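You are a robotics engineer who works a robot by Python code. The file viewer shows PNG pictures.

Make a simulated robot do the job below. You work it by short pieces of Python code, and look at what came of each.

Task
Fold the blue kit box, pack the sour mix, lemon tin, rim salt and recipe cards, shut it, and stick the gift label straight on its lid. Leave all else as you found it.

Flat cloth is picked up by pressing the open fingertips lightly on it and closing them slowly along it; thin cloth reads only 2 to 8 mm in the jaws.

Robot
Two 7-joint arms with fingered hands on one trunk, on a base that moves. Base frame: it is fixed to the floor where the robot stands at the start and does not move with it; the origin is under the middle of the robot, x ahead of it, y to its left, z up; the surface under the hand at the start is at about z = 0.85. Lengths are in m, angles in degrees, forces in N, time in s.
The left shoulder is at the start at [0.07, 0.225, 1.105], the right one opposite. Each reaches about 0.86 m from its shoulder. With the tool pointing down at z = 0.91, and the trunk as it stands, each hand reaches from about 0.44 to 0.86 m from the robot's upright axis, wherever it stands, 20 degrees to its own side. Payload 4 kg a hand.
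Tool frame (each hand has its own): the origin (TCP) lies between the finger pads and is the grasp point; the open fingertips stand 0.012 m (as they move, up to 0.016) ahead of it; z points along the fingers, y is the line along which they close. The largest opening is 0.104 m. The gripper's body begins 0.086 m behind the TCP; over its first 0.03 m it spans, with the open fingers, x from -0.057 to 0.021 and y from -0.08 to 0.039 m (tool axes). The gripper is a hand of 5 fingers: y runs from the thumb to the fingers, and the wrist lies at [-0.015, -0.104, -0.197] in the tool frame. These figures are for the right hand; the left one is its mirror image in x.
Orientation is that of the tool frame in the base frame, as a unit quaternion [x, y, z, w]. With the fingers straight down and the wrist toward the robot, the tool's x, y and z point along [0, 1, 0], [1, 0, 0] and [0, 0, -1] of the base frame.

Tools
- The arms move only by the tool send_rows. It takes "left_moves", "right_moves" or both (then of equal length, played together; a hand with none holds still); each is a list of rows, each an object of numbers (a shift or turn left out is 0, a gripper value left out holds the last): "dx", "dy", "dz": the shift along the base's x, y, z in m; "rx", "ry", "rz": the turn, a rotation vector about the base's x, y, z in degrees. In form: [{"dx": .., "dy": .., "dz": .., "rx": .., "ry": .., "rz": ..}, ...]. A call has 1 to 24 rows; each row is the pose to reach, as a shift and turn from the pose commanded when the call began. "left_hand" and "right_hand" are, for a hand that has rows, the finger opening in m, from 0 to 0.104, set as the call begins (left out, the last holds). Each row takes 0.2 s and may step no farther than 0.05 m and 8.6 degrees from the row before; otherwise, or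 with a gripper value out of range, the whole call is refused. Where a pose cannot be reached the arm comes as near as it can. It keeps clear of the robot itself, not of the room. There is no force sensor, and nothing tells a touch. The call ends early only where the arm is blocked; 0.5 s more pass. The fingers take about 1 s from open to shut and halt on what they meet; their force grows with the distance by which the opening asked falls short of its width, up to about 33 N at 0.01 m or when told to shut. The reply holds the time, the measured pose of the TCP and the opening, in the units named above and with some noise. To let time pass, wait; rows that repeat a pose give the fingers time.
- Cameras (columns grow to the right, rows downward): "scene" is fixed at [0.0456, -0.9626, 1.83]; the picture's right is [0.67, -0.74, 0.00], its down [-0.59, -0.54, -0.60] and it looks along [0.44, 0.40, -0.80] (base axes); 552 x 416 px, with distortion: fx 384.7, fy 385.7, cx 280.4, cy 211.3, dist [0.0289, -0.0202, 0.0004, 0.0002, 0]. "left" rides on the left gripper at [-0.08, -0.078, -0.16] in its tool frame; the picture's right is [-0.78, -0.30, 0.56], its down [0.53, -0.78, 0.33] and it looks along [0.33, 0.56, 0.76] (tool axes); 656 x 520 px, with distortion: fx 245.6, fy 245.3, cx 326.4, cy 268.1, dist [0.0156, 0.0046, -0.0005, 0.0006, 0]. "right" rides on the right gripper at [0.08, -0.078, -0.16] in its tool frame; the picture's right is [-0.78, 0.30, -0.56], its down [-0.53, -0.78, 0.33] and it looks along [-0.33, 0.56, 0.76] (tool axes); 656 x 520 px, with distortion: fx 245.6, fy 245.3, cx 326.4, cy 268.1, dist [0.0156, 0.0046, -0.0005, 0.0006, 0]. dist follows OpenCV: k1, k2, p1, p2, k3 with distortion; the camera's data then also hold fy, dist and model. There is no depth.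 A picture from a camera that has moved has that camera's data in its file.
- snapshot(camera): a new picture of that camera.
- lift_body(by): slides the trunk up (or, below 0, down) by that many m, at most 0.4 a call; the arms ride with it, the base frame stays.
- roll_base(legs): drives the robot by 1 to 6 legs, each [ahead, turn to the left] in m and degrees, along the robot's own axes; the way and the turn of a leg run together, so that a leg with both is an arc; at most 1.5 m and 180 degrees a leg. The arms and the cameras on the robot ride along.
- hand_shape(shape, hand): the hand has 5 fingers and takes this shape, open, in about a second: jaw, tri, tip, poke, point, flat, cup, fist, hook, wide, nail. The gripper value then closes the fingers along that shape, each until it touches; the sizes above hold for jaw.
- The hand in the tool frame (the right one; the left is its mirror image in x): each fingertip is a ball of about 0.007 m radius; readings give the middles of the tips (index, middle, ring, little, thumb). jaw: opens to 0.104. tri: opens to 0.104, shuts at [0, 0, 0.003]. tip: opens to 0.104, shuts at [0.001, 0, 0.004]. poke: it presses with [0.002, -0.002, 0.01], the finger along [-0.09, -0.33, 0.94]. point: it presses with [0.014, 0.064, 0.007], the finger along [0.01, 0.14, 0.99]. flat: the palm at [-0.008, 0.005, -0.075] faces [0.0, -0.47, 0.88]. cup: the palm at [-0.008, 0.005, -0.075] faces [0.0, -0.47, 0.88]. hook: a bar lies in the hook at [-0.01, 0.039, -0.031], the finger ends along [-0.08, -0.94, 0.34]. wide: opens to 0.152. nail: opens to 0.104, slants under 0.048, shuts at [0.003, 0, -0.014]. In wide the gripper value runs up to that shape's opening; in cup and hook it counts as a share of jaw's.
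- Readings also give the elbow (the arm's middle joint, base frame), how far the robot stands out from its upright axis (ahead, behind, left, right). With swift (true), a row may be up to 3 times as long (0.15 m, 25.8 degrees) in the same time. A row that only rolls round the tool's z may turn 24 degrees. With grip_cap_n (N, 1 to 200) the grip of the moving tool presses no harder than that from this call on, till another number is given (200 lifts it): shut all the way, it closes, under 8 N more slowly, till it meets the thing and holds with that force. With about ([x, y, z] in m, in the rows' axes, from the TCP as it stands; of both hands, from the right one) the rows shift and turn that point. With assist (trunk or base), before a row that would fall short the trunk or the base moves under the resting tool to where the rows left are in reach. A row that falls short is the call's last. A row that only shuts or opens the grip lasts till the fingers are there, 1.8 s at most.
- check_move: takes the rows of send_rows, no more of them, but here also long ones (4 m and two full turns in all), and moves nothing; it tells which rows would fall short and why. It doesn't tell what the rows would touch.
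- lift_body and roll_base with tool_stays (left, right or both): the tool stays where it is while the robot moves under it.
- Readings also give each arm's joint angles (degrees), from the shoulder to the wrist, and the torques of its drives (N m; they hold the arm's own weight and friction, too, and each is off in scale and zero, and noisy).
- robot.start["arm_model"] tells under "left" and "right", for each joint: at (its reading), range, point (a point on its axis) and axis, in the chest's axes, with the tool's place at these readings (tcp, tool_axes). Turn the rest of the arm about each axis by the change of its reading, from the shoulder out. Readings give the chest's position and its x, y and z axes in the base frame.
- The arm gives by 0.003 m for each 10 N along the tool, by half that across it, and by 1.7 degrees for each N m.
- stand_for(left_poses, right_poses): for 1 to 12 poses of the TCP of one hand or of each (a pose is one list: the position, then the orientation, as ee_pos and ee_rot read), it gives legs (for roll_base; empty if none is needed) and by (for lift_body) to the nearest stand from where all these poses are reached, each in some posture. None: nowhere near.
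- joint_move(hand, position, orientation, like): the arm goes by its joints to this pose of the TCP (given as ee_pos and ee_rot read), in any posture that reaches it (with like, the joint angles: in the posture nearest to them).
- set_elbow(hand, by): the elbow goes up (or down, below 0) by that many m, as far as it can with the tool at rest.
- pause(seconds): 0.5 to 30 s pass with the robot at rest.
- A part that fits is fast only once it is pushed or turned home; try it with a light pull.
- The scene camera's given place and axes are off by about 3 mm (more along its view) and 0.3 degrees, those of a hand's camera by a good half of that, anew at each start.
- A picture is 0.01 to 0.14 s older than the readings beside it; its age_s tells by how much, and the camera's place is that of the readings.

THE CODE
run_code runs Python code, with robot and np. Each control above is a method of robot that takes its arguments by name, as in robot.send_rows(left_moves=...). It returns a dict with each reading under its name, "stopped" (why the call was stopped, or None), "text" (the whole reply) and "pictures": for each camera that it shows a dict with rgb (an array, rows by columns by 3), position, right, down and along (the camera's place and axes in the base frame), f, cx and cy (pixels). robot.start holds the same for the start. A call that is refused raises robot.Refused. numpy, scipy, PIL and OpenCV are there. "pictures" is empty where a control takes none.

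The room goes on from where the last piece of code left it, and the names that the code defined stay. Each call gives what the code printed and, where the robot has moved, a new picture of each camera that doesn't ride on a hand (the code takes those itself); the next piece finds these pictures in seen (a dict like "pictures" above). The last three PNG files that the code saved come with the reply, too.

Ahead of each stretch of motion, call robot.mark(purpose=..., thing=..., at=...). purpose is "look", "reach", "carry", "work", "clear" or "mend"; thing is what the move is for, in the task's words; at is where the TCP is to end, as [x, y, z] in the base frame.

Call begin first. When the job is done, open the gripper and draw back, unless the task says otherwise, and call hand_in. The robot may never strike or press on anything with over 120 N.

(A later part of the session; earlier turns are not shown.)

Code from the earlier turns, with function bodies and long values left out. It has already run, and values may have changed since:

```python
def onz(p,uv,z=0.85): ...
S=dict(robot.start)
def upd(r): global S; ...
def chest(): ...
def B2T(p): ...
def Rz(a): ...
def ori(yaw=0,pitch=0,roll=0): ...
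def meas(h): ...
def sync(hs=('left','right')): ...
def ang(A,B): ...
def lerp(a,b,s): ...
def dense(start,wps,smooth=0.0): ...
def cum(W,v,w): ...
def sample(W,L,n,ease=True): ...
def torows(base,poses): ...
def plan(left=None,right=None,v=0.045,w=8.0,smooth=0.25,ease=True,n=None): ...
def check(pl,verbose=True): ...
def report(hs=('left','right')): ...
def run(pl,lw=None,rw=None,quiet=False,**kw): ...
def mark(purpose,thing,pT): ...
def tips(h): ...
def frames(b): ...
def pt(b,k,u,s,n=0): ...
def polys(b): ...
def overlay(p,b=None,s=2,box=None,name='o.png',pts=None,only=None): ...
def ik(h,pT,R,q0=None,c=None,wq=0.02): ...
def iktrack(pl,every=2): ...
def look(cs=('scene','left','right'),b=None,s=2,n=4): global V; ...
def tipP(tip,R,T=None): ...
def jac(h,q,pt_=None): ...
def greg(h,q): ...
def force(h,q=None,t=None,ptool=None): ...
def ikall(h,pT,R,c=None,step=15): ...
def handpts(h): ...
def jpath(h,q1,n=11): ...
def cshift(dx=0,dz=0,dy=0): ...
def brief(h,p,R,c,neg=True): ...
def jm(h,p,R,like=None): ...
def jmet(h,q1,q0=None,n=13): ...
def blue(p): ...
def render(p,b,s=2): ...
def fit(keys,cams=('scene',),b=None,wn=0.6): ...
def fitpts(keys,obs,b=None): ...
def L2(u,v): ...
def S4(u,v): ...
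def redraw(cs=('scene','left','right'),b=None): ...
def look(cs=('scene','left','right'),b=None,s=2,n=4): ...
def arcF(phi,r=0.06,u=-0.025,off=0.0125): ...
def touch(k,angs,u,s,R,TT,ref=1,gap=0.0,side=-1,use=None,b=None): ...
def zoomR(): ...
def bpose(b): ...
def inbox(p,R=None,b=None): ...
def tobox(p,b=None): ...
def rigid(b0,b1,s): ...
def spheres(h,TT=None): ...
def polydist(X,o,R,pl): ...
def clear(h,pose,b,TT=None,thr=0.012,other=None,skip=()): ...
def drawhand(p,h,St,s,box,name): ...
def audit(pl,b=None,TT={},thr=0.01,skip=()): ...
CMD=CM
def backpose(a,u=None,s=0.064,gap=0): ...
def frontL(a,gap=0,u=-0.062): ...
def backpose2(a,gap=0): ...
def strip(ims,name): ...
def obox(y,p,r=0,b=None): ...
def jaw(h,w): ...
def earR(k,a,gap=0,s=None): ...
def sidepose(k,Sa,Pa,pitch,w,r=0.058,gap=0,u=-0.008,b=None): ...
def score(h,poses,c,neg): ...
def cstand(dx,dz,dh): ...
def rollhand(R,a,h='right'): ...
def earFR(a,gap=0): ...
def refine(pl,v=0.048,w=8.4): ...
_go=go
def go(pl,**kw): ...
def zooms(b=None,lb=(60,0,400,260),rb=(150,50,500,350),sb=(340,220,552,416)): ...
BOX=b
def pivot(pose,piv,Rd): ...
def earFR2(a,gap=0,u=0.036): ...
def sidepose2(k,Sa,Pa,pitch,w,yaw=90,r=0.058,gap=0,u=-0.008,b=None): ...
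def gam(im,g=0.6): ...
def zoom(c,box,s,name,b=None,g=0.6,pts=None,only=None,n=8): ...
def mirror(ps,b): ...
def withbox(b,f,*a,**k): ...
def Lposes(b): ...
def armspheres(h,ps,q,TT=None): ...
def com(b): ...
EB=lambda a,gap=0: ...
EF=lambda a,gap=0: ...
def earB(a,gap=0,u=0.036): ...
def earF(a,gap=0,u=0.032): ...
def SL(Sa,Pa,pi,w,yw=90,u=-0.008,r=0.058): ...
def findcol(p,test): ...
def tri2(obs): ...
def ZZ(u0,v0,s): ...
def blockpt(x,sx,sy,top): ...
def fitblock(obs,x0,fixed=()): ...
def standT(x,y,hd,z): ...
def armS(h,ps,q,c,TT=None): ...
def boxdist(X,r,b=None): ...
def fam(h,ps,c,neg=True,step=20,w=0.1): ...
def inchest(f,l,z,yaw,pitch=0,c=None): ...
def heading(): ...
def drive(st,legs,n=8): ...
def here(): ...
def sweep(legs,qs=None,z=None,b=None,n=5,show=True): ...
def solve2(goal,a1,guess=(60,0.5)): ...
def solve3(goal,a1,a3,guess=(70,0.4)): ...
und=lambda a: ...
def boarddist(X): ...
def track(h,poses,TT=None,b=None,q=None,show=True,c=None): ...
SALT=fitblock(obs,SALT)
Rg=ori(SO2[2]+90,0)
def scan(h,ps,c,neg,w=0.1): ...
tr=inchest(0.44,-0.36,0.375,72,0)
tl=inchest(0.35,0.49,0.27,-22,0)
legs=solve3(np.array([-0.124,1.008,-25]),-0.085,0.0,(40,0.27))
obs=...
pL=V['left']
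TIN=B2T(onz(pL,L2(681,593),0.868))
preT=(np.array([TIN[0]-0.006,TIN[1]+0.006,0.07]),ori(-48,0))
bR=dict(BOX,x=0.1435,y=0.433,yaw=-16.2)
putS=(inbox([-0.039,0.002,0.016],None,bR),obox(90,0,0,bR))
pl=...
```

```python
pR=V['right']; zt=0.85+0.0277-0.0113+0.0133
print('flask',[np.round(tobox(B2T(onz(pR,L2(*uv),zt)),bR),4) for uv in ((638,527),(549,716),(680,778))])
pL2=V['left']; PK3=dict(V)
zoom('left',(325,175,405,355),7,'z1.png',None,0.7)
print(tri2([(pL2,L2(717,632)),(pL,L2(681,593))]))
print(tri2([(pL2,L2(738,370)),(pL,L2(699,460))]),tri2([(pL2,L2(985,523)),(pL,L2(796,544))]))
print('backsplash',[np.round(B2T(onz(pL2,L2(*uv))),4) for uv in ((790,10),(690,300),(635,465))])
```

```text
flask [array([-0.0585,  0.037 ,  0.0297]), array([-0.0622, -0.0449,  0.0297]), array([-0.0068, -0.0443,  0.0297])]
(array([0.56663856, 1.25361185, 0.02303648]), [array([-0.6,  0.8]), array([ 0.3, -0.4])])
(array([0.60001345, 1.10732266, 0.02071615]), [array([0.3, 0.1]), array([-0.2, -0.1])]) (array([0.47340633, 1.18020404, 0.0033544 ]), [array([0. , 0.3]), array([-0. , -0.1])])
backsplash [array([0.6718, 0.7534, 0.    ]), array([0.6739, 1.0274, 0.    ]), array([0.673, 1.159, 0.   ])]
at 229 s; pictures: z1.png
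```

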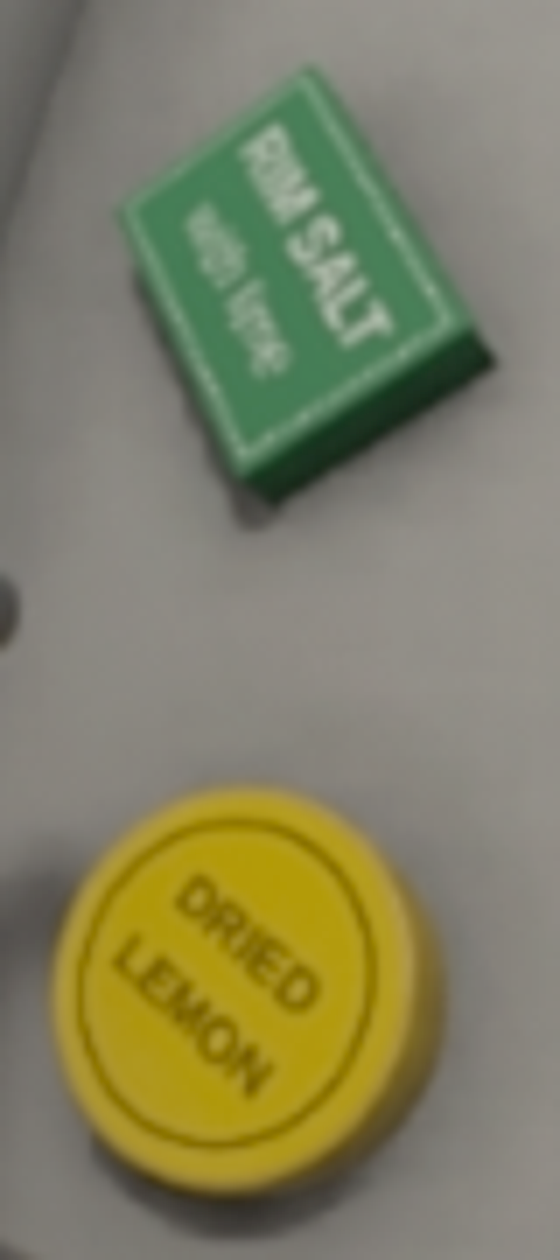

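```python
Z=ZZ(325,175,7)
ring=np.array([B2T(onz(pL2,Z(*uv),0.871)) for uv in ((235,820),(375,975),(215,1148),(78,985),(335,862),(325,1100),(115,1100),(125,865))])
A=np.c_[2*ring[:,:2],np.ones(8)]; s_=np.linalg.lstsq(A,(ring[:,:2]**2).sum(1),rcond=None)[0]; print(s_[:2],np.sqrt(s_[2]+s_[:2]@s_[:2]))
print([np.round(np.linalg.norm(B2T(onz(pL2,Z(*uv),0.871))[:2]-s_[:2]),4) for uv in ((245,785),(52,985),(215,1193),(413,985))])
obs=[(pL2,-1,-1,1,Z(310,62)),(pL2,1,-1,1,Z(115,207)),(pL2,1,1,1,Z(243,478)),(pL2,-1,1,1,Z(465,322)),(pL2,-1,1,0,Z(497,365)),(pL2,1,1,0,Z(275,508))]
SALTL=fitblock(obs,SALT)
Rt=ori(-48,0); gT=(np.r_[s_[:2],0.016]-Rt[:,0]*0.0025,Rt)
mark('carry','sour mix',putS[0])
pl=plan(right=[putS],left=[(gT[0]+[0,0,0.03],Rt),gT],n=4)
go(pl); print(force('right'),force('left'))
look(('left','right'),b=bR)
```

```text
[0.57014612 1.25193847] 0.02244017208388885
[np.float64(0.0271), np.float64(0.0268), np.float64(0.028), np.float64(0.0277)]
[6.01000e-01 1.13740e+00 4.03317e+01 4.06000e-02 6.46000e-02 1.27000e-02] [-0.2  0.1 -0.1  0.1 -0.4 -0.5  0.5  0.4  0.  -0.   0.1 -0.1]
left T [0.5683 1.2493 0.0153] err mm [-0.  -0.9 -0.7] ang 0.2 w 0.0844 q [35.3, 63.2, -61.5, 58.1, 118.6, -32.8, -58.6] tq [11.31, 13.07, 4.31, 0.32, 0.35, 0.55, 0.03]
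right T [0.1074 0.4451 0.0159] err mm [ 0.8 -0.7 -0.1] ang 0.2 w 0.0973 q [35.4, 57.2, -56.0, 62.9, -69.9, 74.5, 69.0] tq [10.73, 8.96, 5.53, 1.92, 0.69, 0.19, -0.12]
[-1.1 -0.3  0.5] [-0.6 -1.4 -0.2]
at 230 s; pictures: scene, left.png, right.png
```

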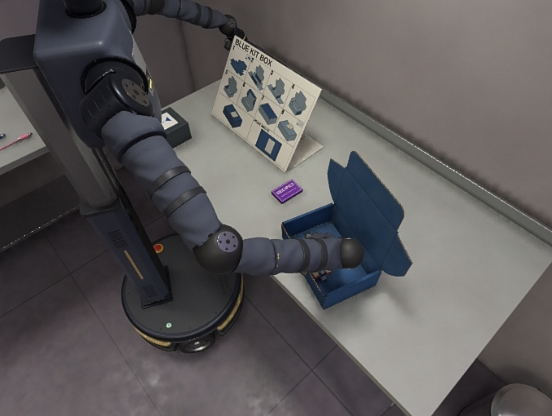

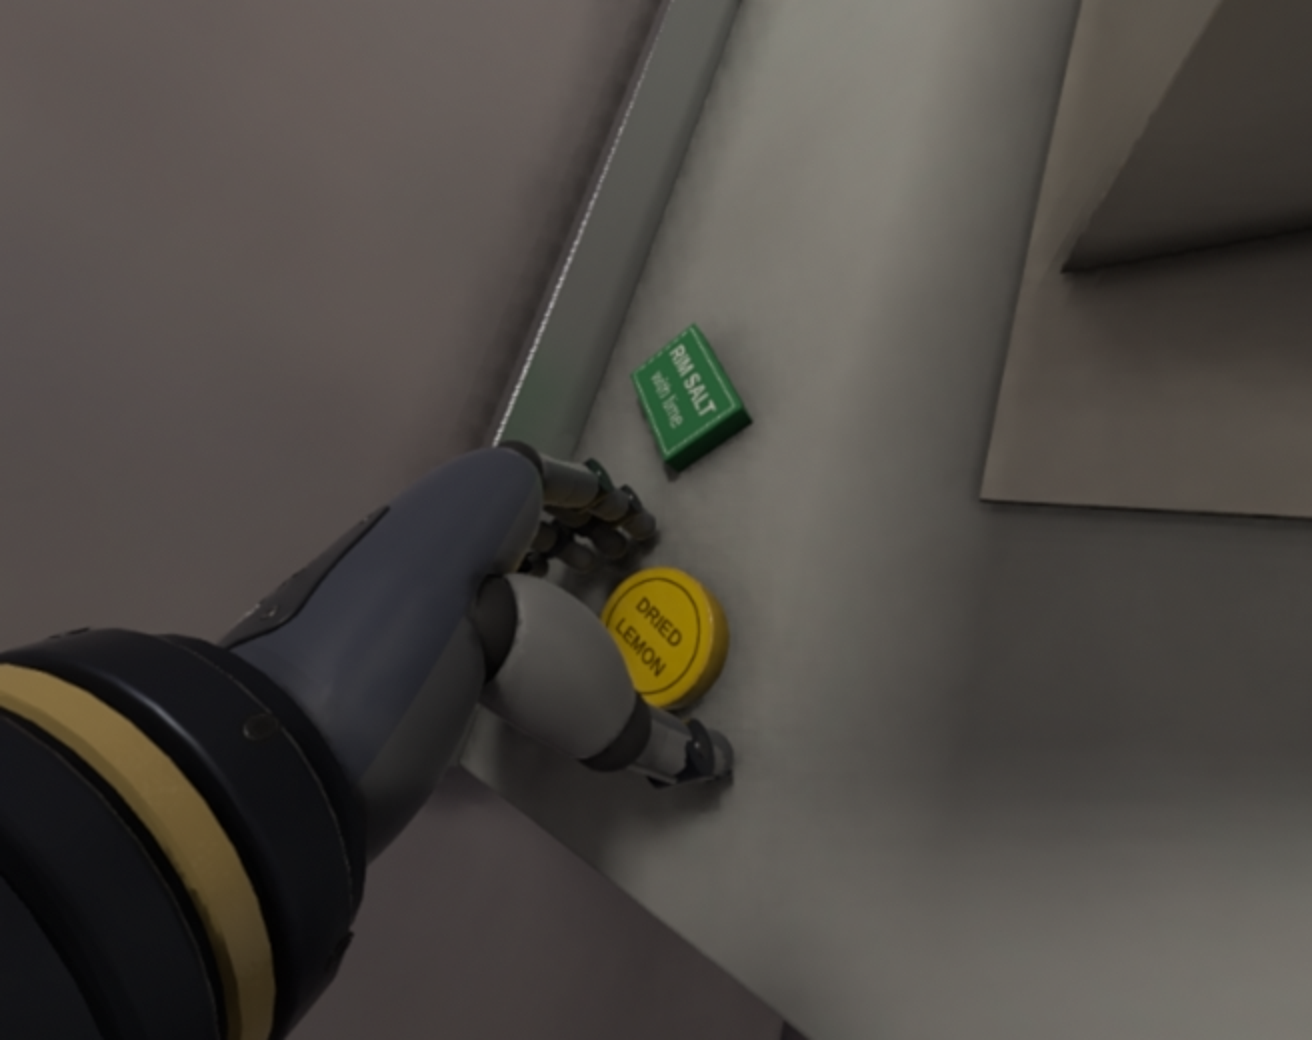

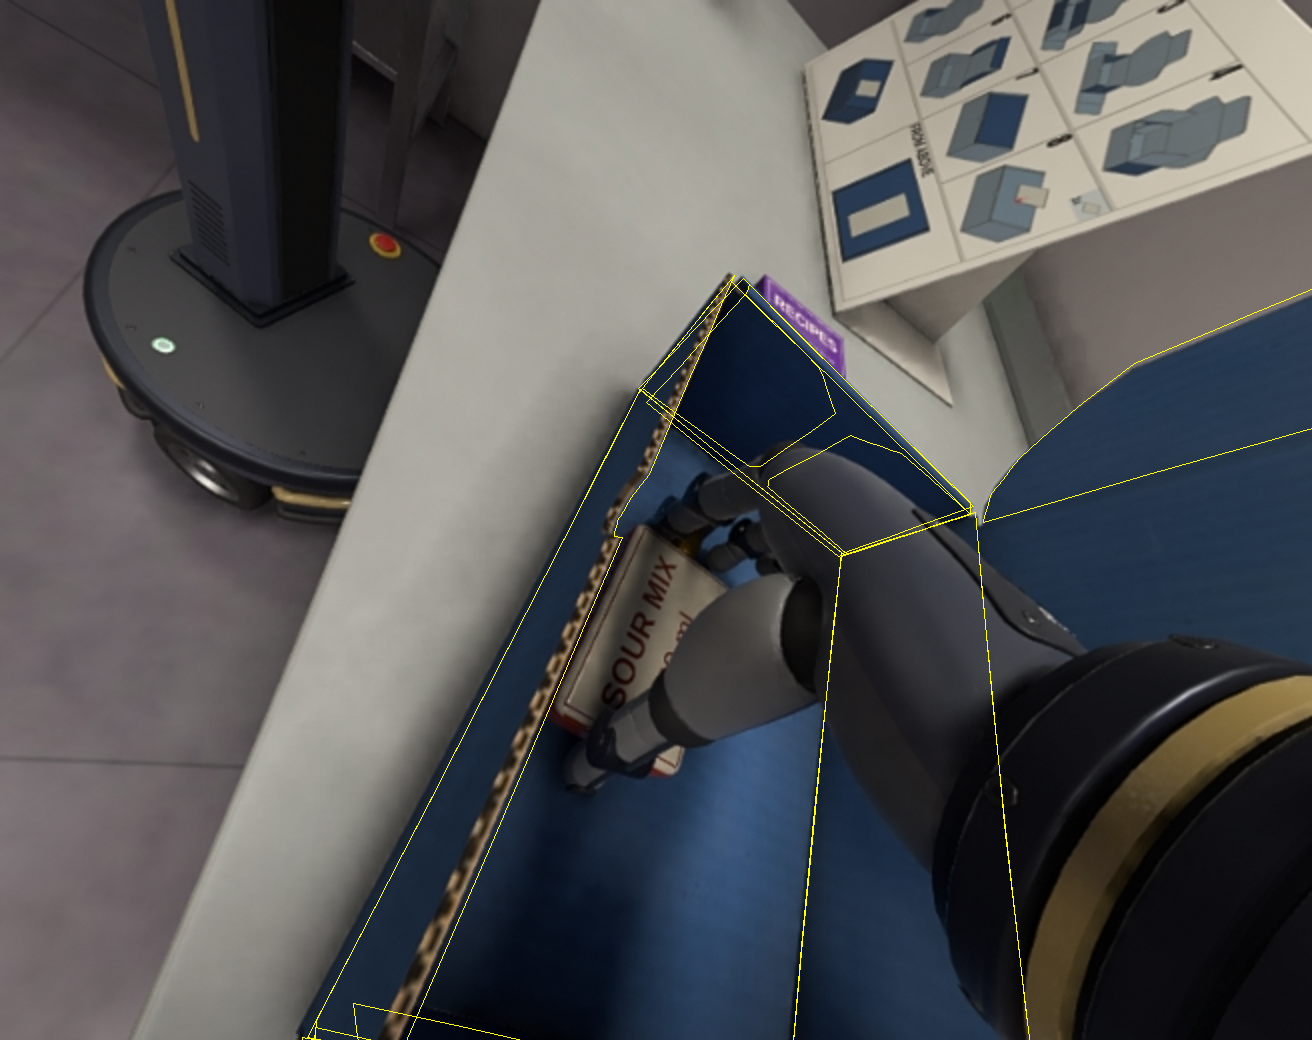

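```python
mark('reach','lemon tin',gT[0])
_go({'left':[CMD['left']],'right':[CMD['right']]},lw=0.0,rw=0.122,grip_cap_n=15)
print(S['left_fingertips'],S['right_fingertips'],force('left'),force('right'))
look(('left','right'))
cH=B2T(chest()[0])
putT=(inbox([0.018,0.042,0.02],None,bR),obox(-90,0,0,bR))
for hd in (-58,-64,-70):
    c=standT(cH[0],cH[1],hd,cH[2]); print(hd,' putT',scan('left',putT,c,True),'\n    putA',scan('left',(inbox([0.018,-0.045,0.018],None,bR),putT[1]),c,True))
```

```text
left T [0.5663 1.2491 0.0162] err mm [-2.  -1.1  0.2] ang 0.3 w 0.0442 q [35.4, 63.2, -61.6, 58.2, 118.6, -32.8, -58.5] tq [10.69, 13.41, 4.51, 0.05, 0.44, 0.49, 0.02]
right T [0.1072 0.445  0.016 ] err mm [ 0.6 -0.8  0. ] ang 0.2 w 0.1165 q [35.4, 57.2, -56.0, 63.0, -69.9, 74.5, 69.0] tq [10.52, 9.21, 5.49, 2.09, 0.7, 0.23, -0.05]
[[-0.0058, 0.0275, 0.0038], [0.011, 0.03, 0.0041], [0.0283, 0.0224, -0.0001], [0.0416, 0.0254, -0.0119], [-0.0001, -0.0326, 0.0034]] [[0.0065, 0.0658, -0.0003], [-0.0114, 0.068, -0.0015], [-0.0287, 0.069, -0.0057], [-0.0433, 0.0656, -0.0255], [0.0001, -0.0694, -0.0034]] [-0.  -1.9 -0.8] [-0.9 -0.5  0.3]
-58  putT [(-132, 14, 42, 147, 9), (-114, 31, 38, 119, 9), (-95, 33, 34, 96, 9), (-75, 33, 30, 91, 9), (-56, 29, 26, 101, 9), (-38, 23, 24, 125, 9), (-21, 15, 23, 146, 9), (-3, 6, 23, 166, 9)] 
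    putA []
-64  putT [(-137, 9, 44, 150, 9), (-118, 28, 40, 116, 9), (-97, 43, 35, 81, 9), (-76, 42, 30, 69, 9), (-56, 38, 26, 77, 9), (-37, 31, 23, 101, 9), (-20, 22, 21, 134, 9), (-3, 11, 21, 159, 9)] 
    putA [(-131, 15, 38, 193, 8), (-112, 21, 36, 176, 8), (-93, 22, 34, 165, 8), (-73, 21, 32, 162, 8), (-54, 19, 31, 166, 8), (-35, 15, 29, 178, 8), (-16, 11, 29, 193, 9), (2, 6, 29, 208, 9)]
-70  putT [(-141, 5, 45, 157, 9), (-121, 25, 41, 117, 8), (-100, 46, 36, 75, 7), (-77, 51, 31, 54, 8), (-55, 47, 26, 59, 9), (-36, 39, 23, 82, 9), (-18, 28, 20, 121, 9), (-2, 17, 20, 152, 9), (14, 6, 21, 178, 9)] 
    putA [(-135, 11, 41, 186, 9), (-116, 30, 38, 154, 9), (-96, 34, 35, 133, 8), (-76, 34, 32, 124, 8), (-56, 31, 29, 128, 9), (-37, 26, 27, 143, 9), (-18, 19, 26, 168, 9), (0, 12, 26, 196, 9)]
at 235 s; pictures: scene, left.png, right.png
```

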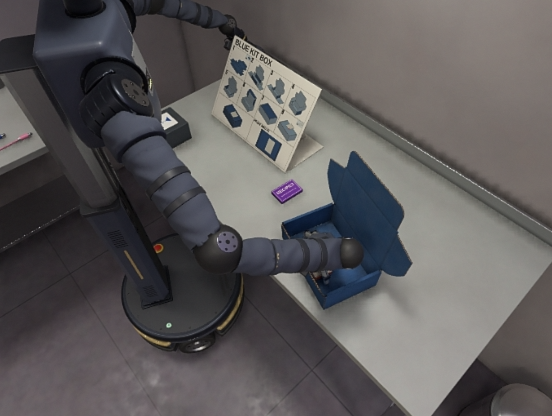

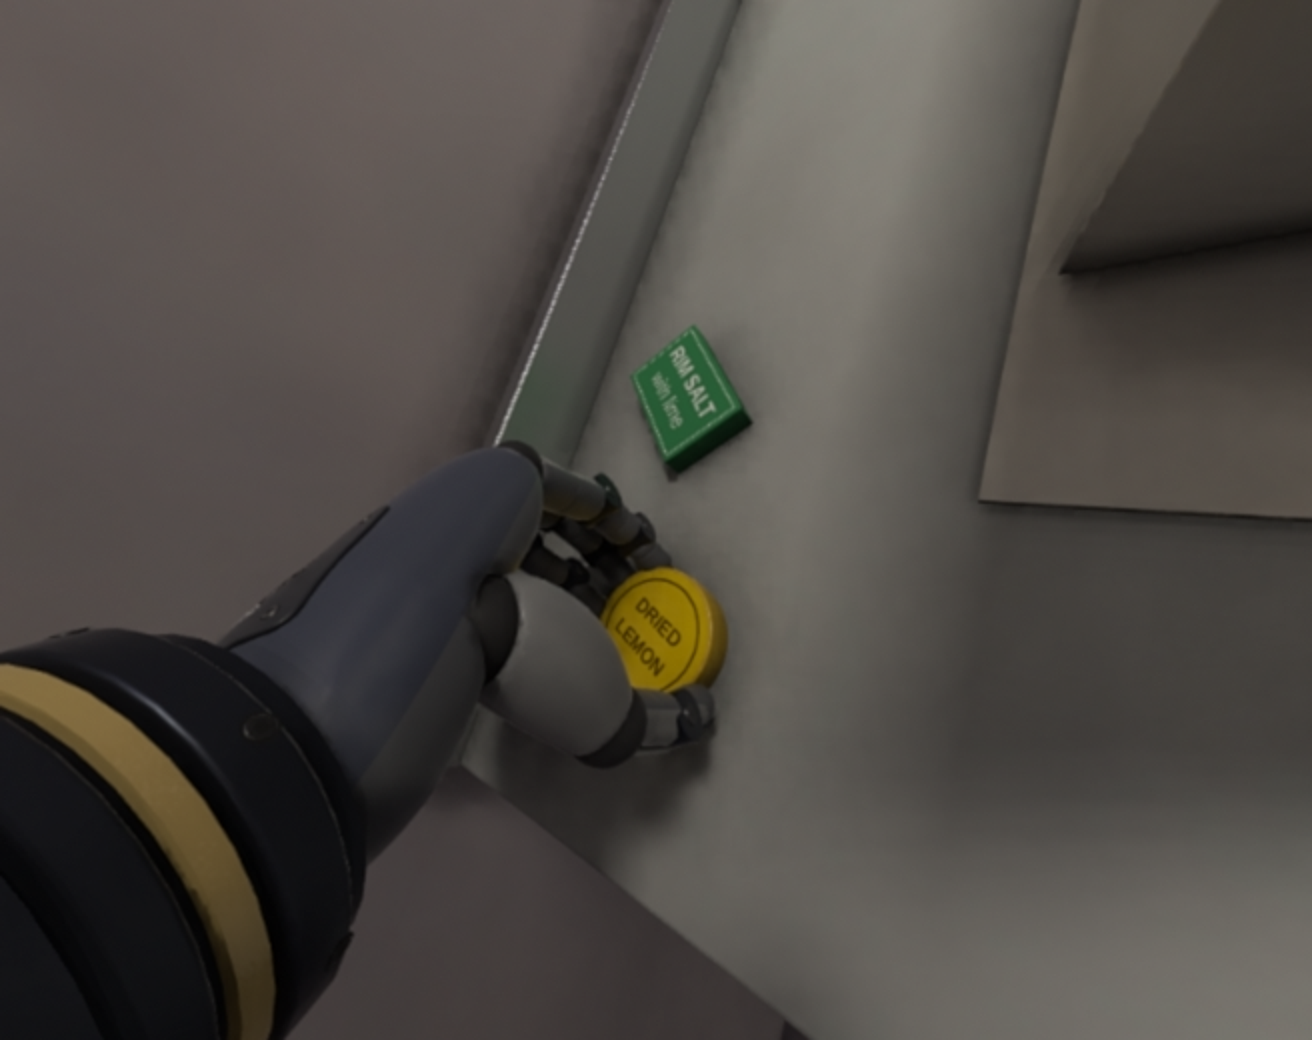

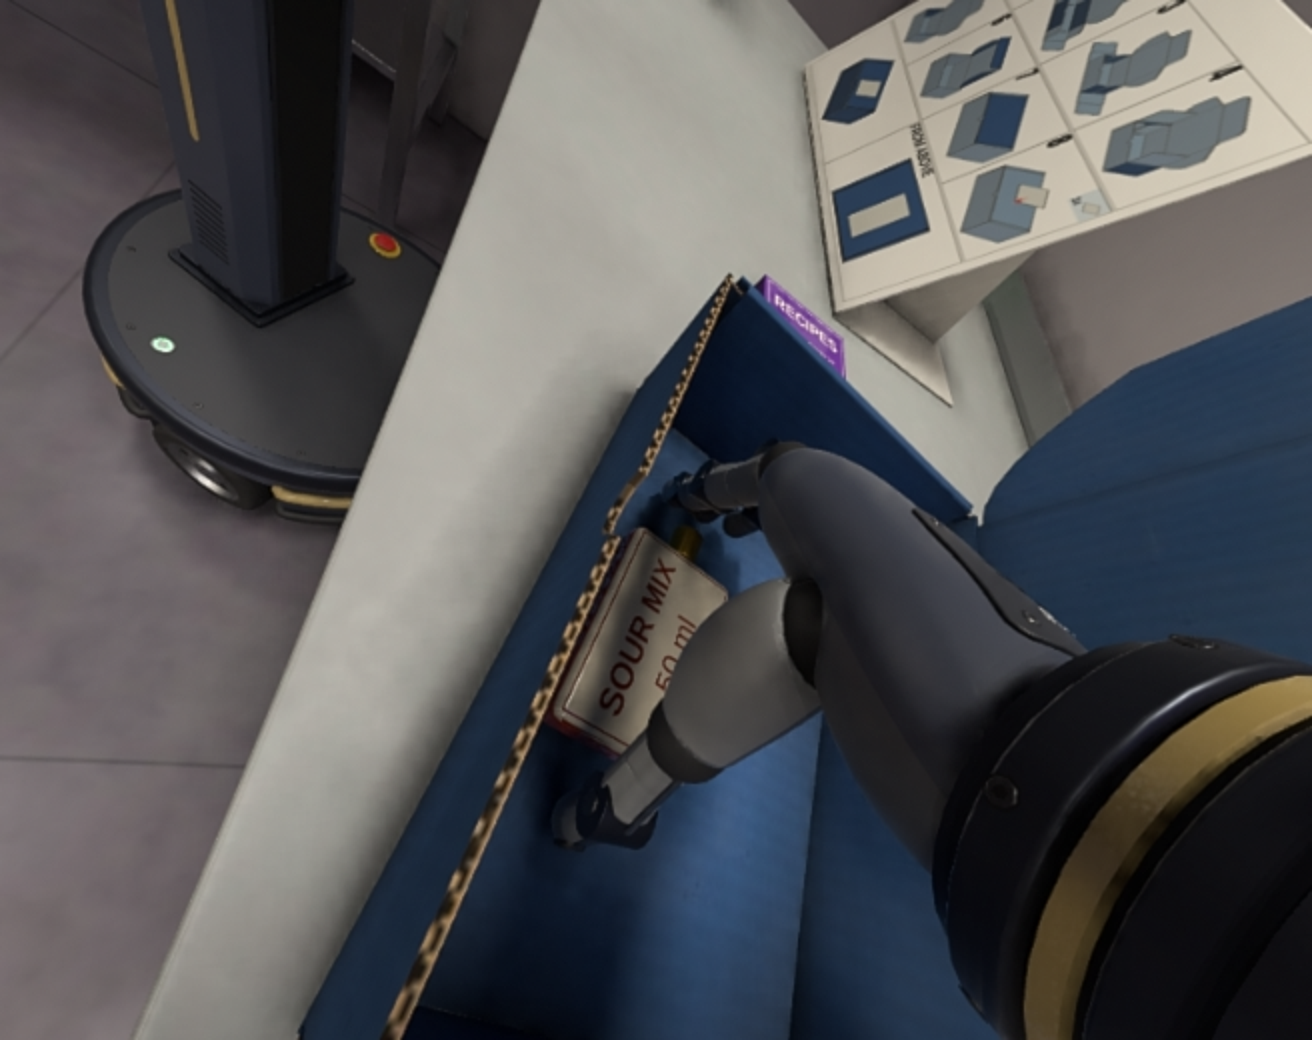

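```python
pr,Rr_=CMD['right']; exb=Rz(bR['yaw'])[:,0]
parkR=(np.array([0.02,0.47,0.20]),ori(55,5))
pt0=CMD['left'][0]
hiL=(np.array([0.45,1.20,0.355]),ori(-68,0))
pl=plan(right=[(pr+[0,0,0.06]+exb*0.004,Rr_),(pr+[0,0,0.13],Rr_),parkR],left=[(pt0+[0,0,0.06],Rt),(np.array([0.545,1.265,0.2]),ori(-55,0)),(np.array([0.51,1.25,0.33]),ori(-62,0)),hiL],v=0.04)
audit({'right':pl['right']},bR,{},0.012)
qr=track('right',pl['right'][2::3],None,BOX); ql=track('left',pl['left'][1::2]+[hiL],None)
print(check(pl,False)['text'])
sweep([[0,-62-heading()]],{'left':ql,'right':qr},n=4)
```

```text
right 0 [0.109 0.445 0.07 ] [ 38  62 -55  71 -69  77  75] e 0.0 0.0 elbow [-0.17  0.46  0.37] board 0.288(-53) wall 0.489 arm-box T 0.066
right 1 [0.103 0.447 0.133] [ 40  69 -53  80 -66  80  82] e 0.0 0.0 elbow [-0.2   0.45  0.41] board 0.307(-52) wall 0.495 arm-box T 0.079
right 2 [0.057 0.46  0.177] [ 35  85 -54  94 -54  69  86] e 0.0 0.0 elbow [-0.26  0.45  0.47] board 0.339(-52) wall 0.534 arm-box T 0.154
right 3 [0.02 0.47 0.2 ] [ 34  97 -60 102 -42  60  83] e 0.0 0.0 elbow [-0.3   0.47  0.52] board 0.366(-52) wall 0.568 arm-box T 0.213
left 0 [0.567 1.251 0.072] [ 39  71 -63  68 114 -34 -50] e 0.0 0.0 elbow [0.24 1.41 0.41] board 0.062(-20) wall 0.037 
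left 1 [0.555 1.258 0.145] [ 42  79 -61  77 113 -41 -47] e 0.0 0.0 elbow [0.22 1.44 0.45] board 0.084(-20) wall 0.048 
left 2 [0.54  1.261 0.218] [ 46  86 -58  84 114 -49 -45] e 0.0 0.0 elbow [0.21 1.45 0.48] board 0.117(-32) wall 0.064 
left 3 [0.52  1.254 0.289] [ 51  90 -53  90 114 -58 -42] e 0.0 0.0 elbow [0.19 1.46 0.5 ] board 0.103(-69) wall 0.084 
left 4 [0.48  1.225 0.342] [ 54  93 -49 100 114 -64 -37] e 0.0 0.0 elbow [0.18 1.47 0.51] board 0.085(-68) wall 0.124 
left 5 [0.45  1.2   0.355] [ 55  95 -48 107 115 -64 -34] e 0.0 0.0 elbow [0.17 1.47 0.52] board 0.081(-68) wall 0.154 
left 6 [0.45  1.2   0.355] [ 55  95 -48 107 115 -64 -34] e 0.0 0.0 elbow [0.17 1.47 0.52] board 0.081(-68) wall 0.154 
every row is in reach
left fingertips at the last pose, as now bent (base frame): [[0.93, 0.019, 1.201], [0.947, 0.022, 1.201], [0.961, 0.033, 1.205], [0.975, 0.035, 1.217], [0.919, 0.079, 1.202]]
right fingertips at the last pose, as now bent (base frame): [[0.466, -0.584, 1.056], [0.48, -0.593, 1.057], [0.493, -0.604, 1.061], [0.501, -0.618, 1.081], [0.382, -0.69, 1.047]]
-0.12 1.00  -25 | l tcp [0.45 1.2  0.35] board 0.08 box LL 0.62 minX -0.03 minz 0.34 | r tcp [0.02 0.47 0.2 ] board 0.37 box F 0.12 minX -0.36 minz 0.19
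-0.12 1.00  -34 | l tcp [0.48 1.1  0.35] board 0.09 box LL 0.54 minX 0.00 minz 0.34 | r tcp [-0.07  0.45  0.2 ] board 0.44 box F 0.14 minX -0.44 minz 0.19
-0.12 1.00  -43 | l tcp [0.48 1.01 0.35] board 0.09 box LL 0.46 minX 0.02 minz 0.34 | r tcp [-0.16  0.45  0.2 ] board 0.50 box F 0.19 minX -0.52 minz 0.19
-0.12 1.00  -53 | l tcp [0.48 0.91 0.35] board 0.09 box LL 0.37 minX 0.04 minz 0.34 | r tcp [-0.24  0.46  0.2 ] board 0.57 box F 0.25 minX -0.58 minz 0.19
-0.12 1.00  -62 | l tcp [0.46 0.81 0.35] board 0.08 box LL 0.29 minX 0.05 minz 0.34 | r tcp [-0.33  0.49  0.2 ] board 0.63 box F 0.33 minX -0.64 minz 0.19
at 235 s; pictures: scene
```

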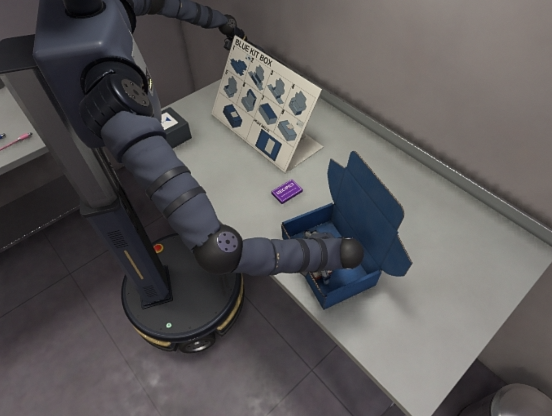

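```python
mark('carry','lemon tin',putT[0])
go(pl); print(B2T(S['left_elbow']),S['left_fingertips'])
assert 0.035<S['left_width']<0.06 and B2T(S['left_elbow'])[2]>0.40
r=upd(robot.roll_base(legs=[[0,-62-heading()]])); sync(); print(here()); report()
look(b=bR)
```

```text
left T [0.4511 1.2004 0.3541] err mm [ 1.1  0.4 -0.9] ang 0.2 w 0.0442 q [54.5, 95.1, -47.1, 106.4, 114.7, -64.5, -34.1] tq [6.2, 9.96, 6.43, -1.8, 0.63, 0.83, 0.0]
right T [0.02   0.4701 0.1993] err mm [-0.   0.1 -0.7] ang 0.3 w 0.1165 q [28.0, 97.5, -54.3, 102.0, -40.5, 59.6, 82.7] tq [4.92, 11.63, 6.39, 0.17, 0.64, 0.1, -0.04]
[0.16695409 1.4745845  0.5181    ] [[-0.0058, 0.0275, 0.0038], [0.011, 0.03, 0.0041], [0.027, 0.0239, 0.0], [0.0416, 0.0254, -0.0119], [0.0008, -0.0331, 0.0025]]
(np.float64(-0.1239242449618758), np.float64(0.998416408281626), np.float64(-62.071093687459786))
left T [0.457  0.812  0.3553] err mm [0. 0. 0.] ang 0.0 w 0.0442 q [54.4, 95.0, -47.1, 106.3, 114.7, -64.6, -34.1] tq [6.3, 9.39, 6.32, -1.64, 0.59, 0.77, 0.03]
right T [-0.3303  0.4909  0.199 ] err mm [0. 0. 0.] ang 0.0 w 0.1165 q [27.9, 97.6, -54.3, 102.2, -40.5, 59.3, 83.1] tq [5.54, 11.66, 6.64, 0.45, 0.65, 0.1, -0.05]
at 241 s; pictures: scene, scene.png, left.png, right.png
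```

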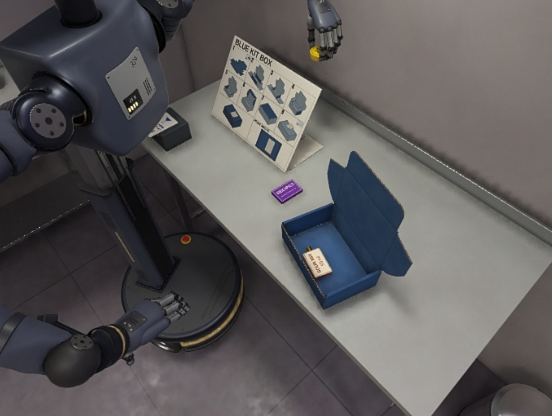

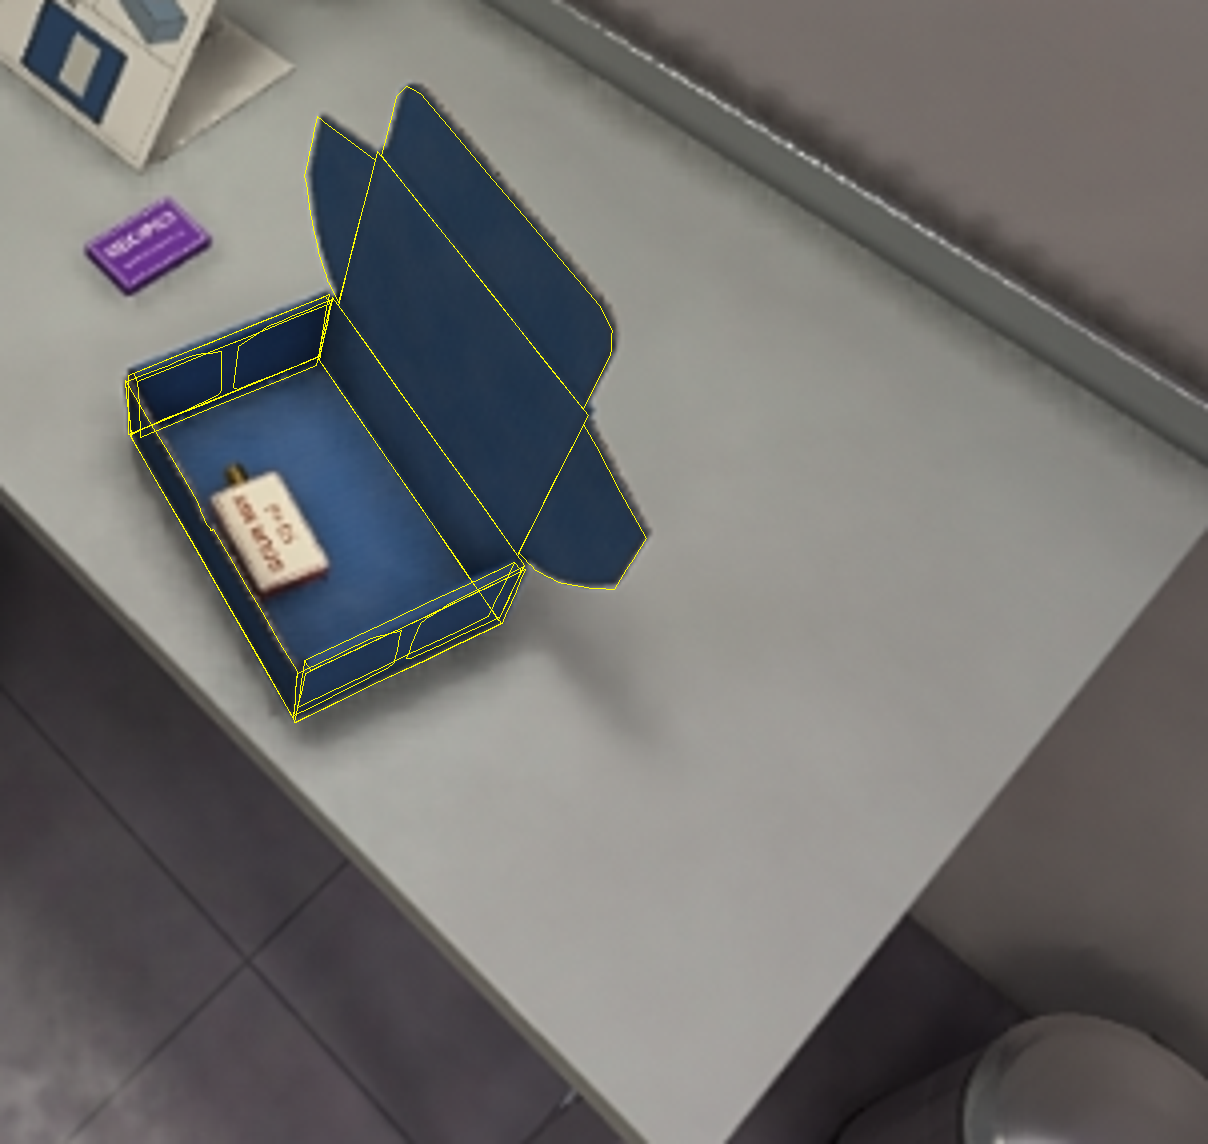

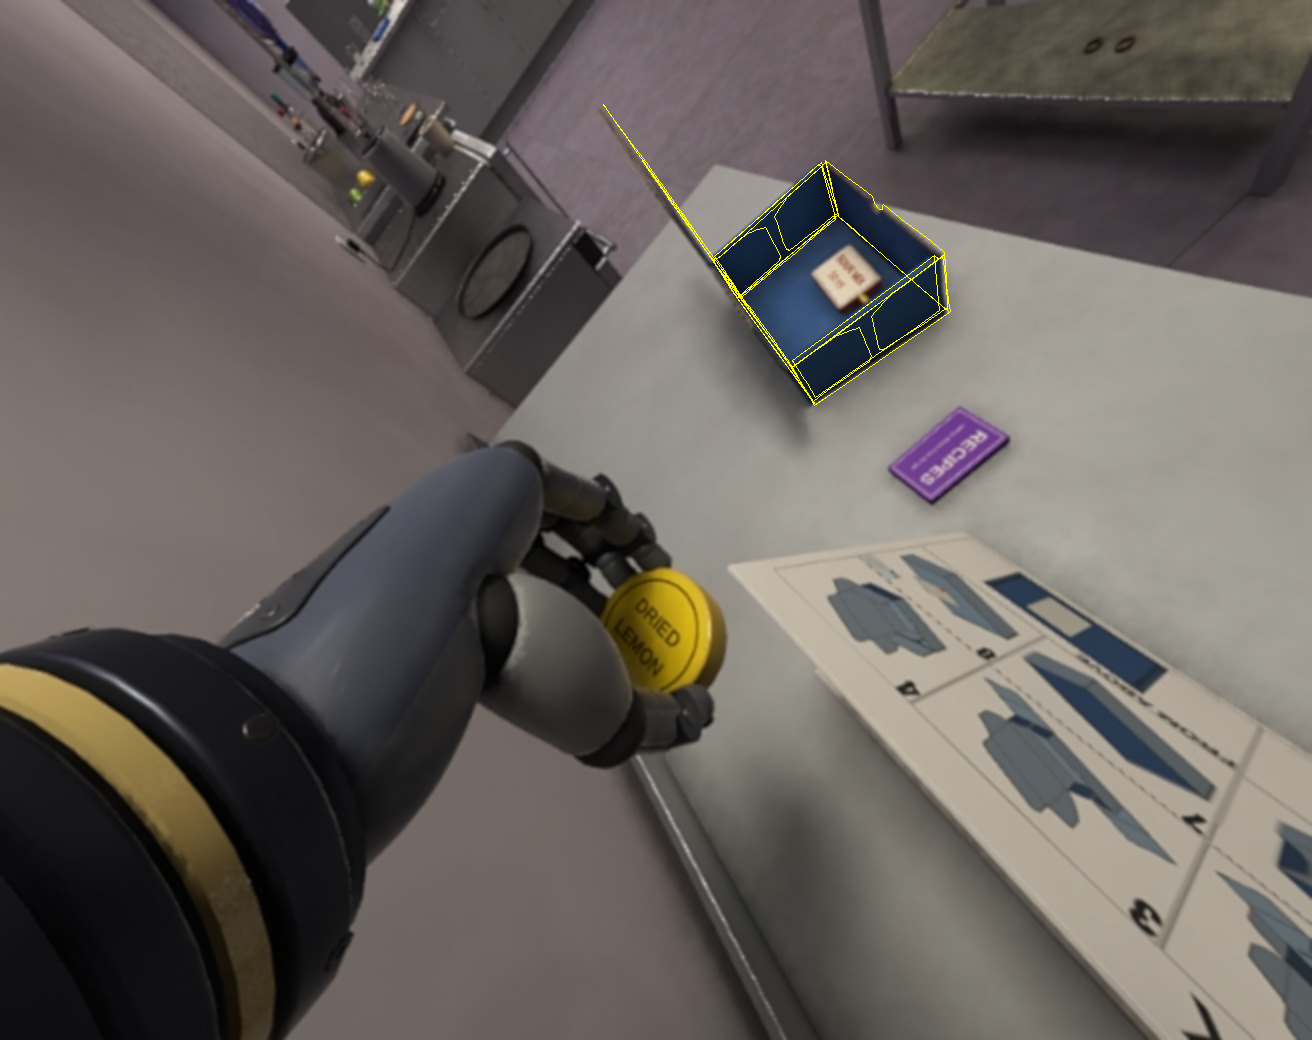

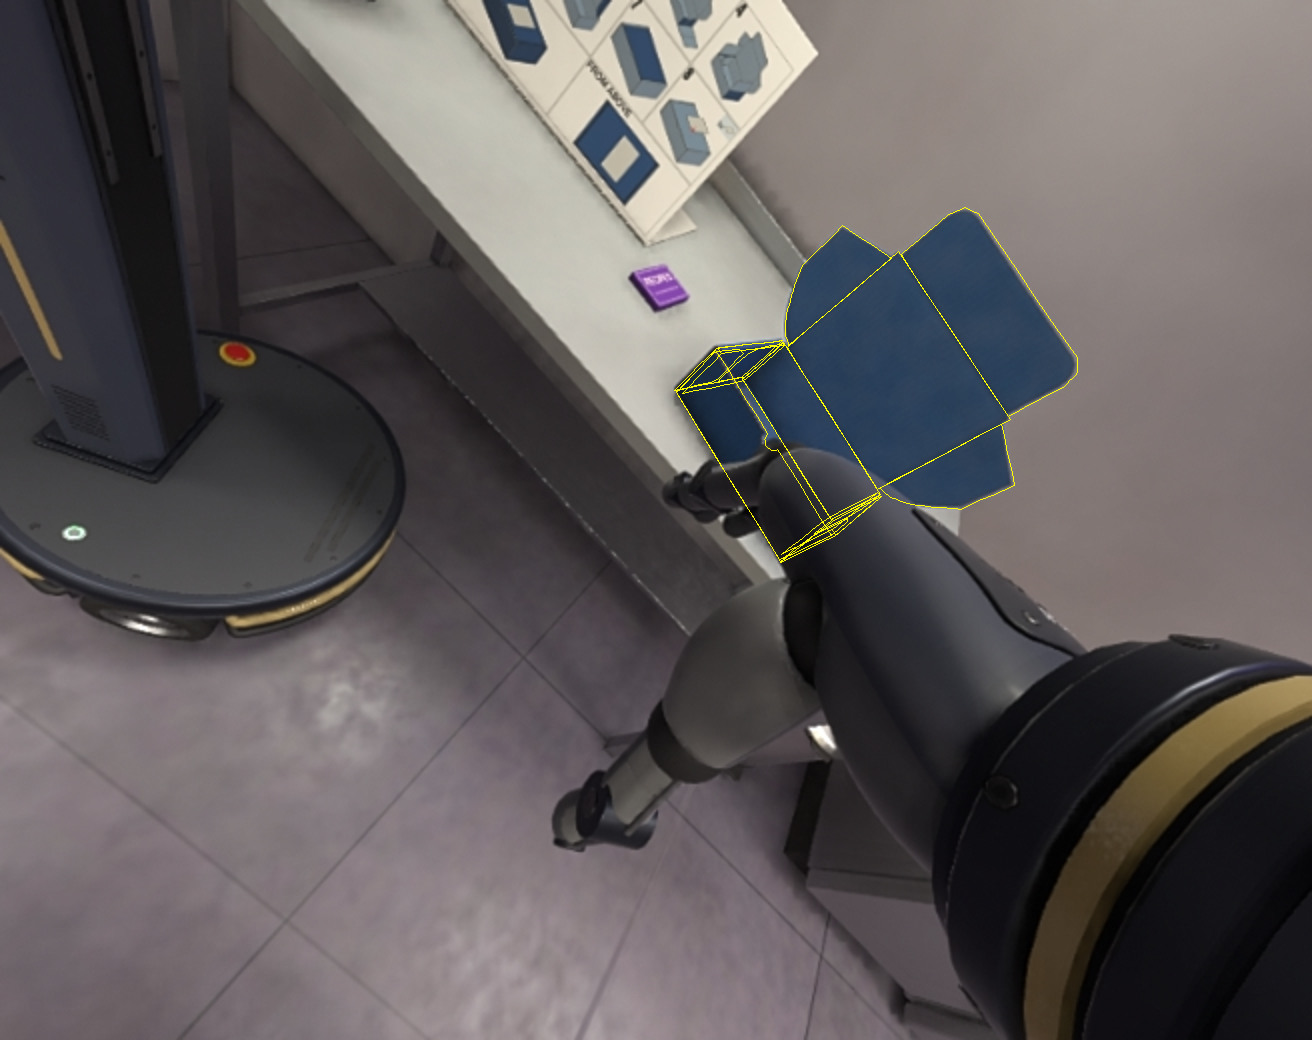

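```python
BOX.update(x=0.1435,y=0.432,yaw=-16.2)
Rp=obox(-90,0,6); putT=(inbox([0.019,0.046,0.021]),Rp)
way=[(np.array([0.30,0.72,0.31]),ori(-105,0,2)),(inbox([-0.008,0.12,0.19]),Rp),(inbox([0.005,0.05,0.115]),Rp),(putT[0]+[0,0,0.03],Rp),putT]
pl=plan(left=way,v=0.04)
audit(pl,BOX,{},0.02); track('left',pl['left'],None,BOX); print(check(pl,False)['text'])
```

```text
left 14 {'B': ('link', 19), 'L': ('link', 18)}
left 15 {'B': ('link', 13), 'L': ('link', 15), 'PL': ('link', 19), 'IL': ('link', 19)}
left 16 {'base': ('idx', 6), 'B': ('link', 13), 'L': ('link', 15), 'PL': ('link', 19), 'IL': ('link', 18), 'table': ('idx', 10)}
left 0 [0.44  0.802 0.35 ] [ 54  94 -47 109 113 -63 -31] e 0.0 0.0 elbow [0.4  1.2  0.51] board 0.073(-68) wall 0.135 arm-box LL 0.455
left 1 [0.407 0.783 0.341] [ 54  92 -47 115 106 -61 -22] e 0.0 0.0 elbow [0.41 1.19 0.5 ] board 0.066(-36) wall 0.170 arm-box LL 0.423
left 2 [0.374 0.763 0.331] [ 54  88 -47 120  99 -60 -13] e 0.0 0.0 elbow [0.41 1.17 0.49] board 0.070(-36) wall 0.194 arm-box LL 0.392
left 3 [0.342 0.741 0.319] [ 55  82 -48 123  91 -61  -4] e 0.0 0.0 elbow [0.42 1.14 0.47] board 0.086(-36) wall 0.186 arm-box T 0.362
left 4 [0.312 0.718 0.306] [ 55  76 -50 126  83 -63   4] e 0.0 0.0 elbow [0.43 1.11 0.45] board 0.106(-36) wall 0.179 arm-box T 0.328
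left 5 [0.286 0.693 0.29 ] [ 56  68 -52 126  74 -65  10] e 0.0 0.0 elbow [0.43 1.08 0.43] board 0.103(-1) wall 0.177 arm-box T 0.294
left 6 [0.261 0.667 0.273] [ 56  61 -55 125  67 -67  14] e 0.0 0.0 elbow [0.43 1.04 0.41] board 0.081(-1) wall 0.181 arm-box T 0.260
left 7 [0.239 0.64  0.254] [ 56  54 -58 122  61 -68  17] e 0.0 0.0 elbow [0.42 1.01 0.39] board 0.062(-1) wall 0.189 arm-box T 0.227
left 8 [0.218 0.612 0.234] [ 56  47 -61 118  55 -69  19] e 0.0 0.0 elbow [0.41 0.97 0.37] board 0.047(-1) wall 0.201 arm-box T 0.194
left 9 [0.199 0.584 0.213] [ 56  41 -64 113  50 -68  20] e 0.0 0.0 elbow [0.39 0.94 0.36] board 0.038(-1) wall 0.217 arm-box T 0.163
left 10 [0.181 0.556 0.191] [ 55  35 -66 107  46 -67  20] e 0.0 0.0 elbow [0.37 0.92 0.34] board 0.036(-1) wall 0.235 arm-box T 0.134
left 11 [0.169 0.528 0.166] [ 55  30 -68 100  43 -64  19] e 0.0 0.0 elbow [0.35 0.89 0.33] board 0.041(-1) wall 0.254 arm-box T 0.106
left 12 [0.165 0.501 0.137] [ 54  25 -69  92  42 -60  17] e 0.0 0.0 elbow [0.33 0.88 0.32] board 0.050(-1) wall 0.272 arm-box T 0.078
left 13 [0.166 0.48  0.103] [ 53  21 -70  83  42 -55  14] e 0.0 0.0 elbow [0.32 0.86 0.31] board 0.061(-1) wall 0.289 arm-box T 0.055
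left 14 [0.172 0.473 0.065] [ 51  19 -71  76  41 -49  11] e 0.0 0.0 elbow [0.31 0.86 0.3 ] board 0.066(-1) wall 0.301 arm-box LL 0.042
left 15 [0.175 0.471 0.035] [ 50  18 -72  70  41 -45   9] e 0.0 0.0 elbow [0.3  0.86 0.29] board 0.070(-1) wall 0.311 arm-box LL 0.030
left 16 [0.175 0.471 0.021] [ 49  17 -72  68  41 -43   8] e 0.0 0.0 elbow [0.29 0.86 0.29] board 0.073(-1) wall 0.316 arm-box LL 0.028
every row is in reach
left fingertips at the last pose, as now bent (base frame): [[0.565, -0.676, 0.866], [0.58, -0.684, 0.868], [0.597, -0.684, 0.873], [0.609, -0.69, 0.887], [0.593, -0.621, 0.868]]
at 241 s; pictures: scene
```

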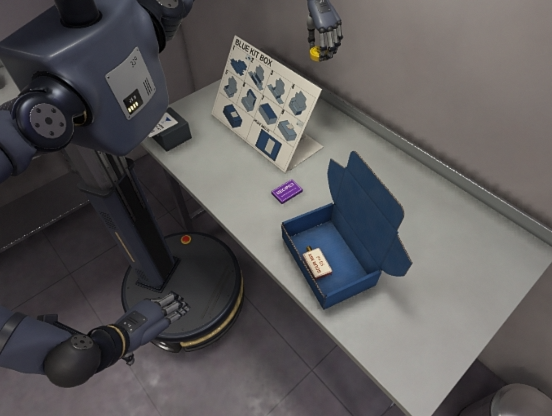

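```python
way=[(np.array([0.30,0.68,0.36]),ori(-105,0,2)),(np.array([0.145,0.555,0.30]),Rp),(inbox([-0.005,0.05,0.16]),Rp),(putT[0]+[0,0,0.05]-exb*0.003,Rp),putT]
pl=plan(left=way,v=0.042)
audit(pl,BOX,{},0.03); track('left',pl['left'],None,BOX); print(check(pl,False)['text'])
```

```text
left 14 {'L': ('link', 29)}
left 15 {'B': ('link', 20), 'BL': ('link', 29), 'L': ('link', 18), 'PL': ('link', 24), 'IL': ('link', 23)}
left 16 {'base': ('idx', 21), 'B': ('link', 14), 'BL': ('link', 27), 'L': ('link', 15), 'SL': ('link', 27), 'PL': ('link', 19), 'IL': ('link', 19), 'table': ('idx', 24)}
left 17 {'base': ('idx', 6), 'FL': ('link', 27), 'B': ('link', 13), 'BL': ('link', 23), 'L': ('link', 15), 'SL': ('link', 26), 'PL': ('link', 19), 'IL': ('link', 18), 'table': ('idx', 10)}
left 0 [0.441 0.799 0.356] [ 55  93 -46 109 112 -65 -30] e 0.0 0.0 elbow [0.4  1.19 0.51] board 0.078(-68) wall 0.134 arm-box LL 0.456
left 1 [0.409 0.772 0.357] [ 56  88 -45 113 105 -65 -20] e 0.0 0.0 elbow [0.41 1.17 0.49] board 0.081(-36) wall 0.168 arm-box T 0.427
left 2 [0.377 0.745 0.357] [ 59  82 -45 116  98 -68 -11] e 0.0 0.0 elbow [0.42 1.14 0.48] board 0.091(-36) wall 0.185 arm-box T 0.395
left 3 [0.345 0.718 0.357] [ 61  75 -46 119  92 -70  -3] e 0.0 0.0 elbow [0.43 1.11 0.46] board 0.109(-36) wall 0.177 arm-box T 0.365
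left 4 [0.313 0.691 0.354] [ 64  68 -48 121  85 -73   5] e 0.0 0.0 elbow [0.43 1.07 0.45] board 0.121(-1) wall 0.173 arm-box T 0.335
left 5 [0.281 0.665 0.348] [ 66  61 -51 121  79 -75  11] e 0.0 0.0 elbow [0.43 1.03 0.44] board 0.110(-1) wall 0.174 arm-box T 0.306
left 6 [0.249 0.639 0.339] [ 67  54 -54 121  73 -77  17] e 0.0 0.0 elbow [0.43 0.99 0.43] board 0.099(-1) wall 0.181 arm-box T 0.279
left 7 [0.218 0.614 0.328] [ 68  47 -57 119  67 -78  21] e 0.0 0.0 elbow [0.42 0.95 0.42] board 0.090(-1) wall 0.192 arm-box T 0.254
left 8 [0.189 0.588 0.313] [ 68  40 -61 117  61 -79  24] e 0.0 0.0 elbow [0.4  0.92 0.41] board 0.083(-1) wall 0.207 arm-box T 0.230
left 9 [0.166 0.562 0.29 ] [ 67  34 -64 113  56 -77  25] e 0.0 0.0 elbow [0.38 0.89 0.39] board 0.076(-1) wall 0.225 arm-box T 0.203
left 10 [0.151 0.537 0.26 ] [ 65  30 -67 107  51 -74  25] e 0.0 0.0 elbow [0.37 0.87 0.38] board 0.070(-1) wall 0.241 arm-box T 0.172
left 11 [0.149 0.515 0.225] [ 63  27 -69 102  48 -70  23] e 0.0 0.0 elbow [0.35 0.86 0.37] board 0.065(-1) wall 0.254 arm-box T 0.137
left 12 [0.152 0.498 0.187] [ 61  25 -71  95  46 -65  21] e 0.0 0.0 elbow [0.34 0.86 0.35] board 0.062(-1) wall 0.265 arm-box T 0.103
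left 13 [0.156 0.483 0.148] [ 58  23 -72  88  44 -59  18] e 0.0 0.0 elbow [0.33 0.86 0.34] board 0.062(-1) wall 0.276 arm-box T 0.074
left 14 [0.164 0.476 0.108] [ 56  21 -73  82  43 -54  16] e 0.0 0.0 elbow [0.32 0.86 0.32] board 0.063(-1) wall 0.286 arm-box T 0.054
left 15 [0.171 0.472 0.067] [ 53  20 -74  76  43 -48  13] e 0.0 0.0 elbow [0.31 0.86 0.31] board 0.066(-1) wall 0.296 arm-box LL 0.043
left 16 [0.174 0.471 0.036] [ 52  18 -75  71  42 -44  11] e 0.0 0.0 elbow [0.3  0.86 0.3 ] board 0.070(-1) wall 0.306 arm-box LL 0.030
left 17 [0.175 0.471 0.021] [ 51  17 -76  68  42 -42  10] e 0.0 0.0 elbow [0.3  0.86 0.3 ] board 0.072(-1) wall 0.312 arm-box LL 0.028
every row is in reach
left fingertips at the last pose, as now bent (base frame): [[0.565, -0.676, 0.866], [0.58, -0.684, 0.868], [0.597, -0.684, 0.873], [0.609, -0.69, 0.887], [0.593, -0.621, 0.868]]
at 241 s; pictures: scene
```

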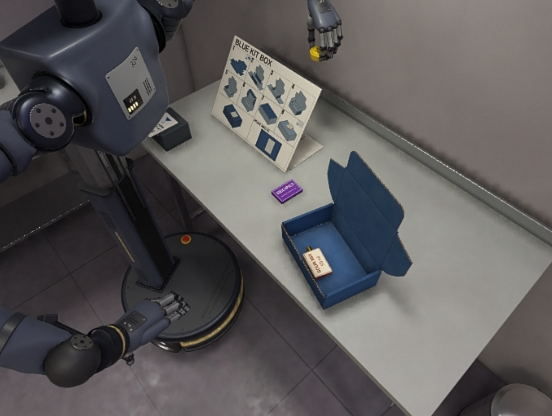

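```python
way=[(np.array([0.30,0.68,0.36]),ori(-105,0,2)),(np.array([0.145,0.555,0.30]),Rp),(inbox([-0.005,0.05,0.16]),Rp),(putT[0]+[0,0,0.06]-exb*0.004,Rp),(putT[0]+[0,0,0.022],Rp)]
pl=plan(left=way,v=0.042)
go(pl); print(B2T(S['left_elbow']))
look(('left','scene'),b=BOX)
```

```text
left T [0.1727 0.4692 0.041 ] err mm [-1.9 -1.6 -2. ] ang 0.2 w 0.044 q [51.0, 17.8, -73.5, 70.9, 41.7, -44.9, 10.6] tq [15.86, 0.63, 5.01, 3.17, -0.14, 0.93, 0.06]
[0.29781244 0.85799644 0.3018    ]
at 245 s; pictures: scene, left.png, scene.png
```

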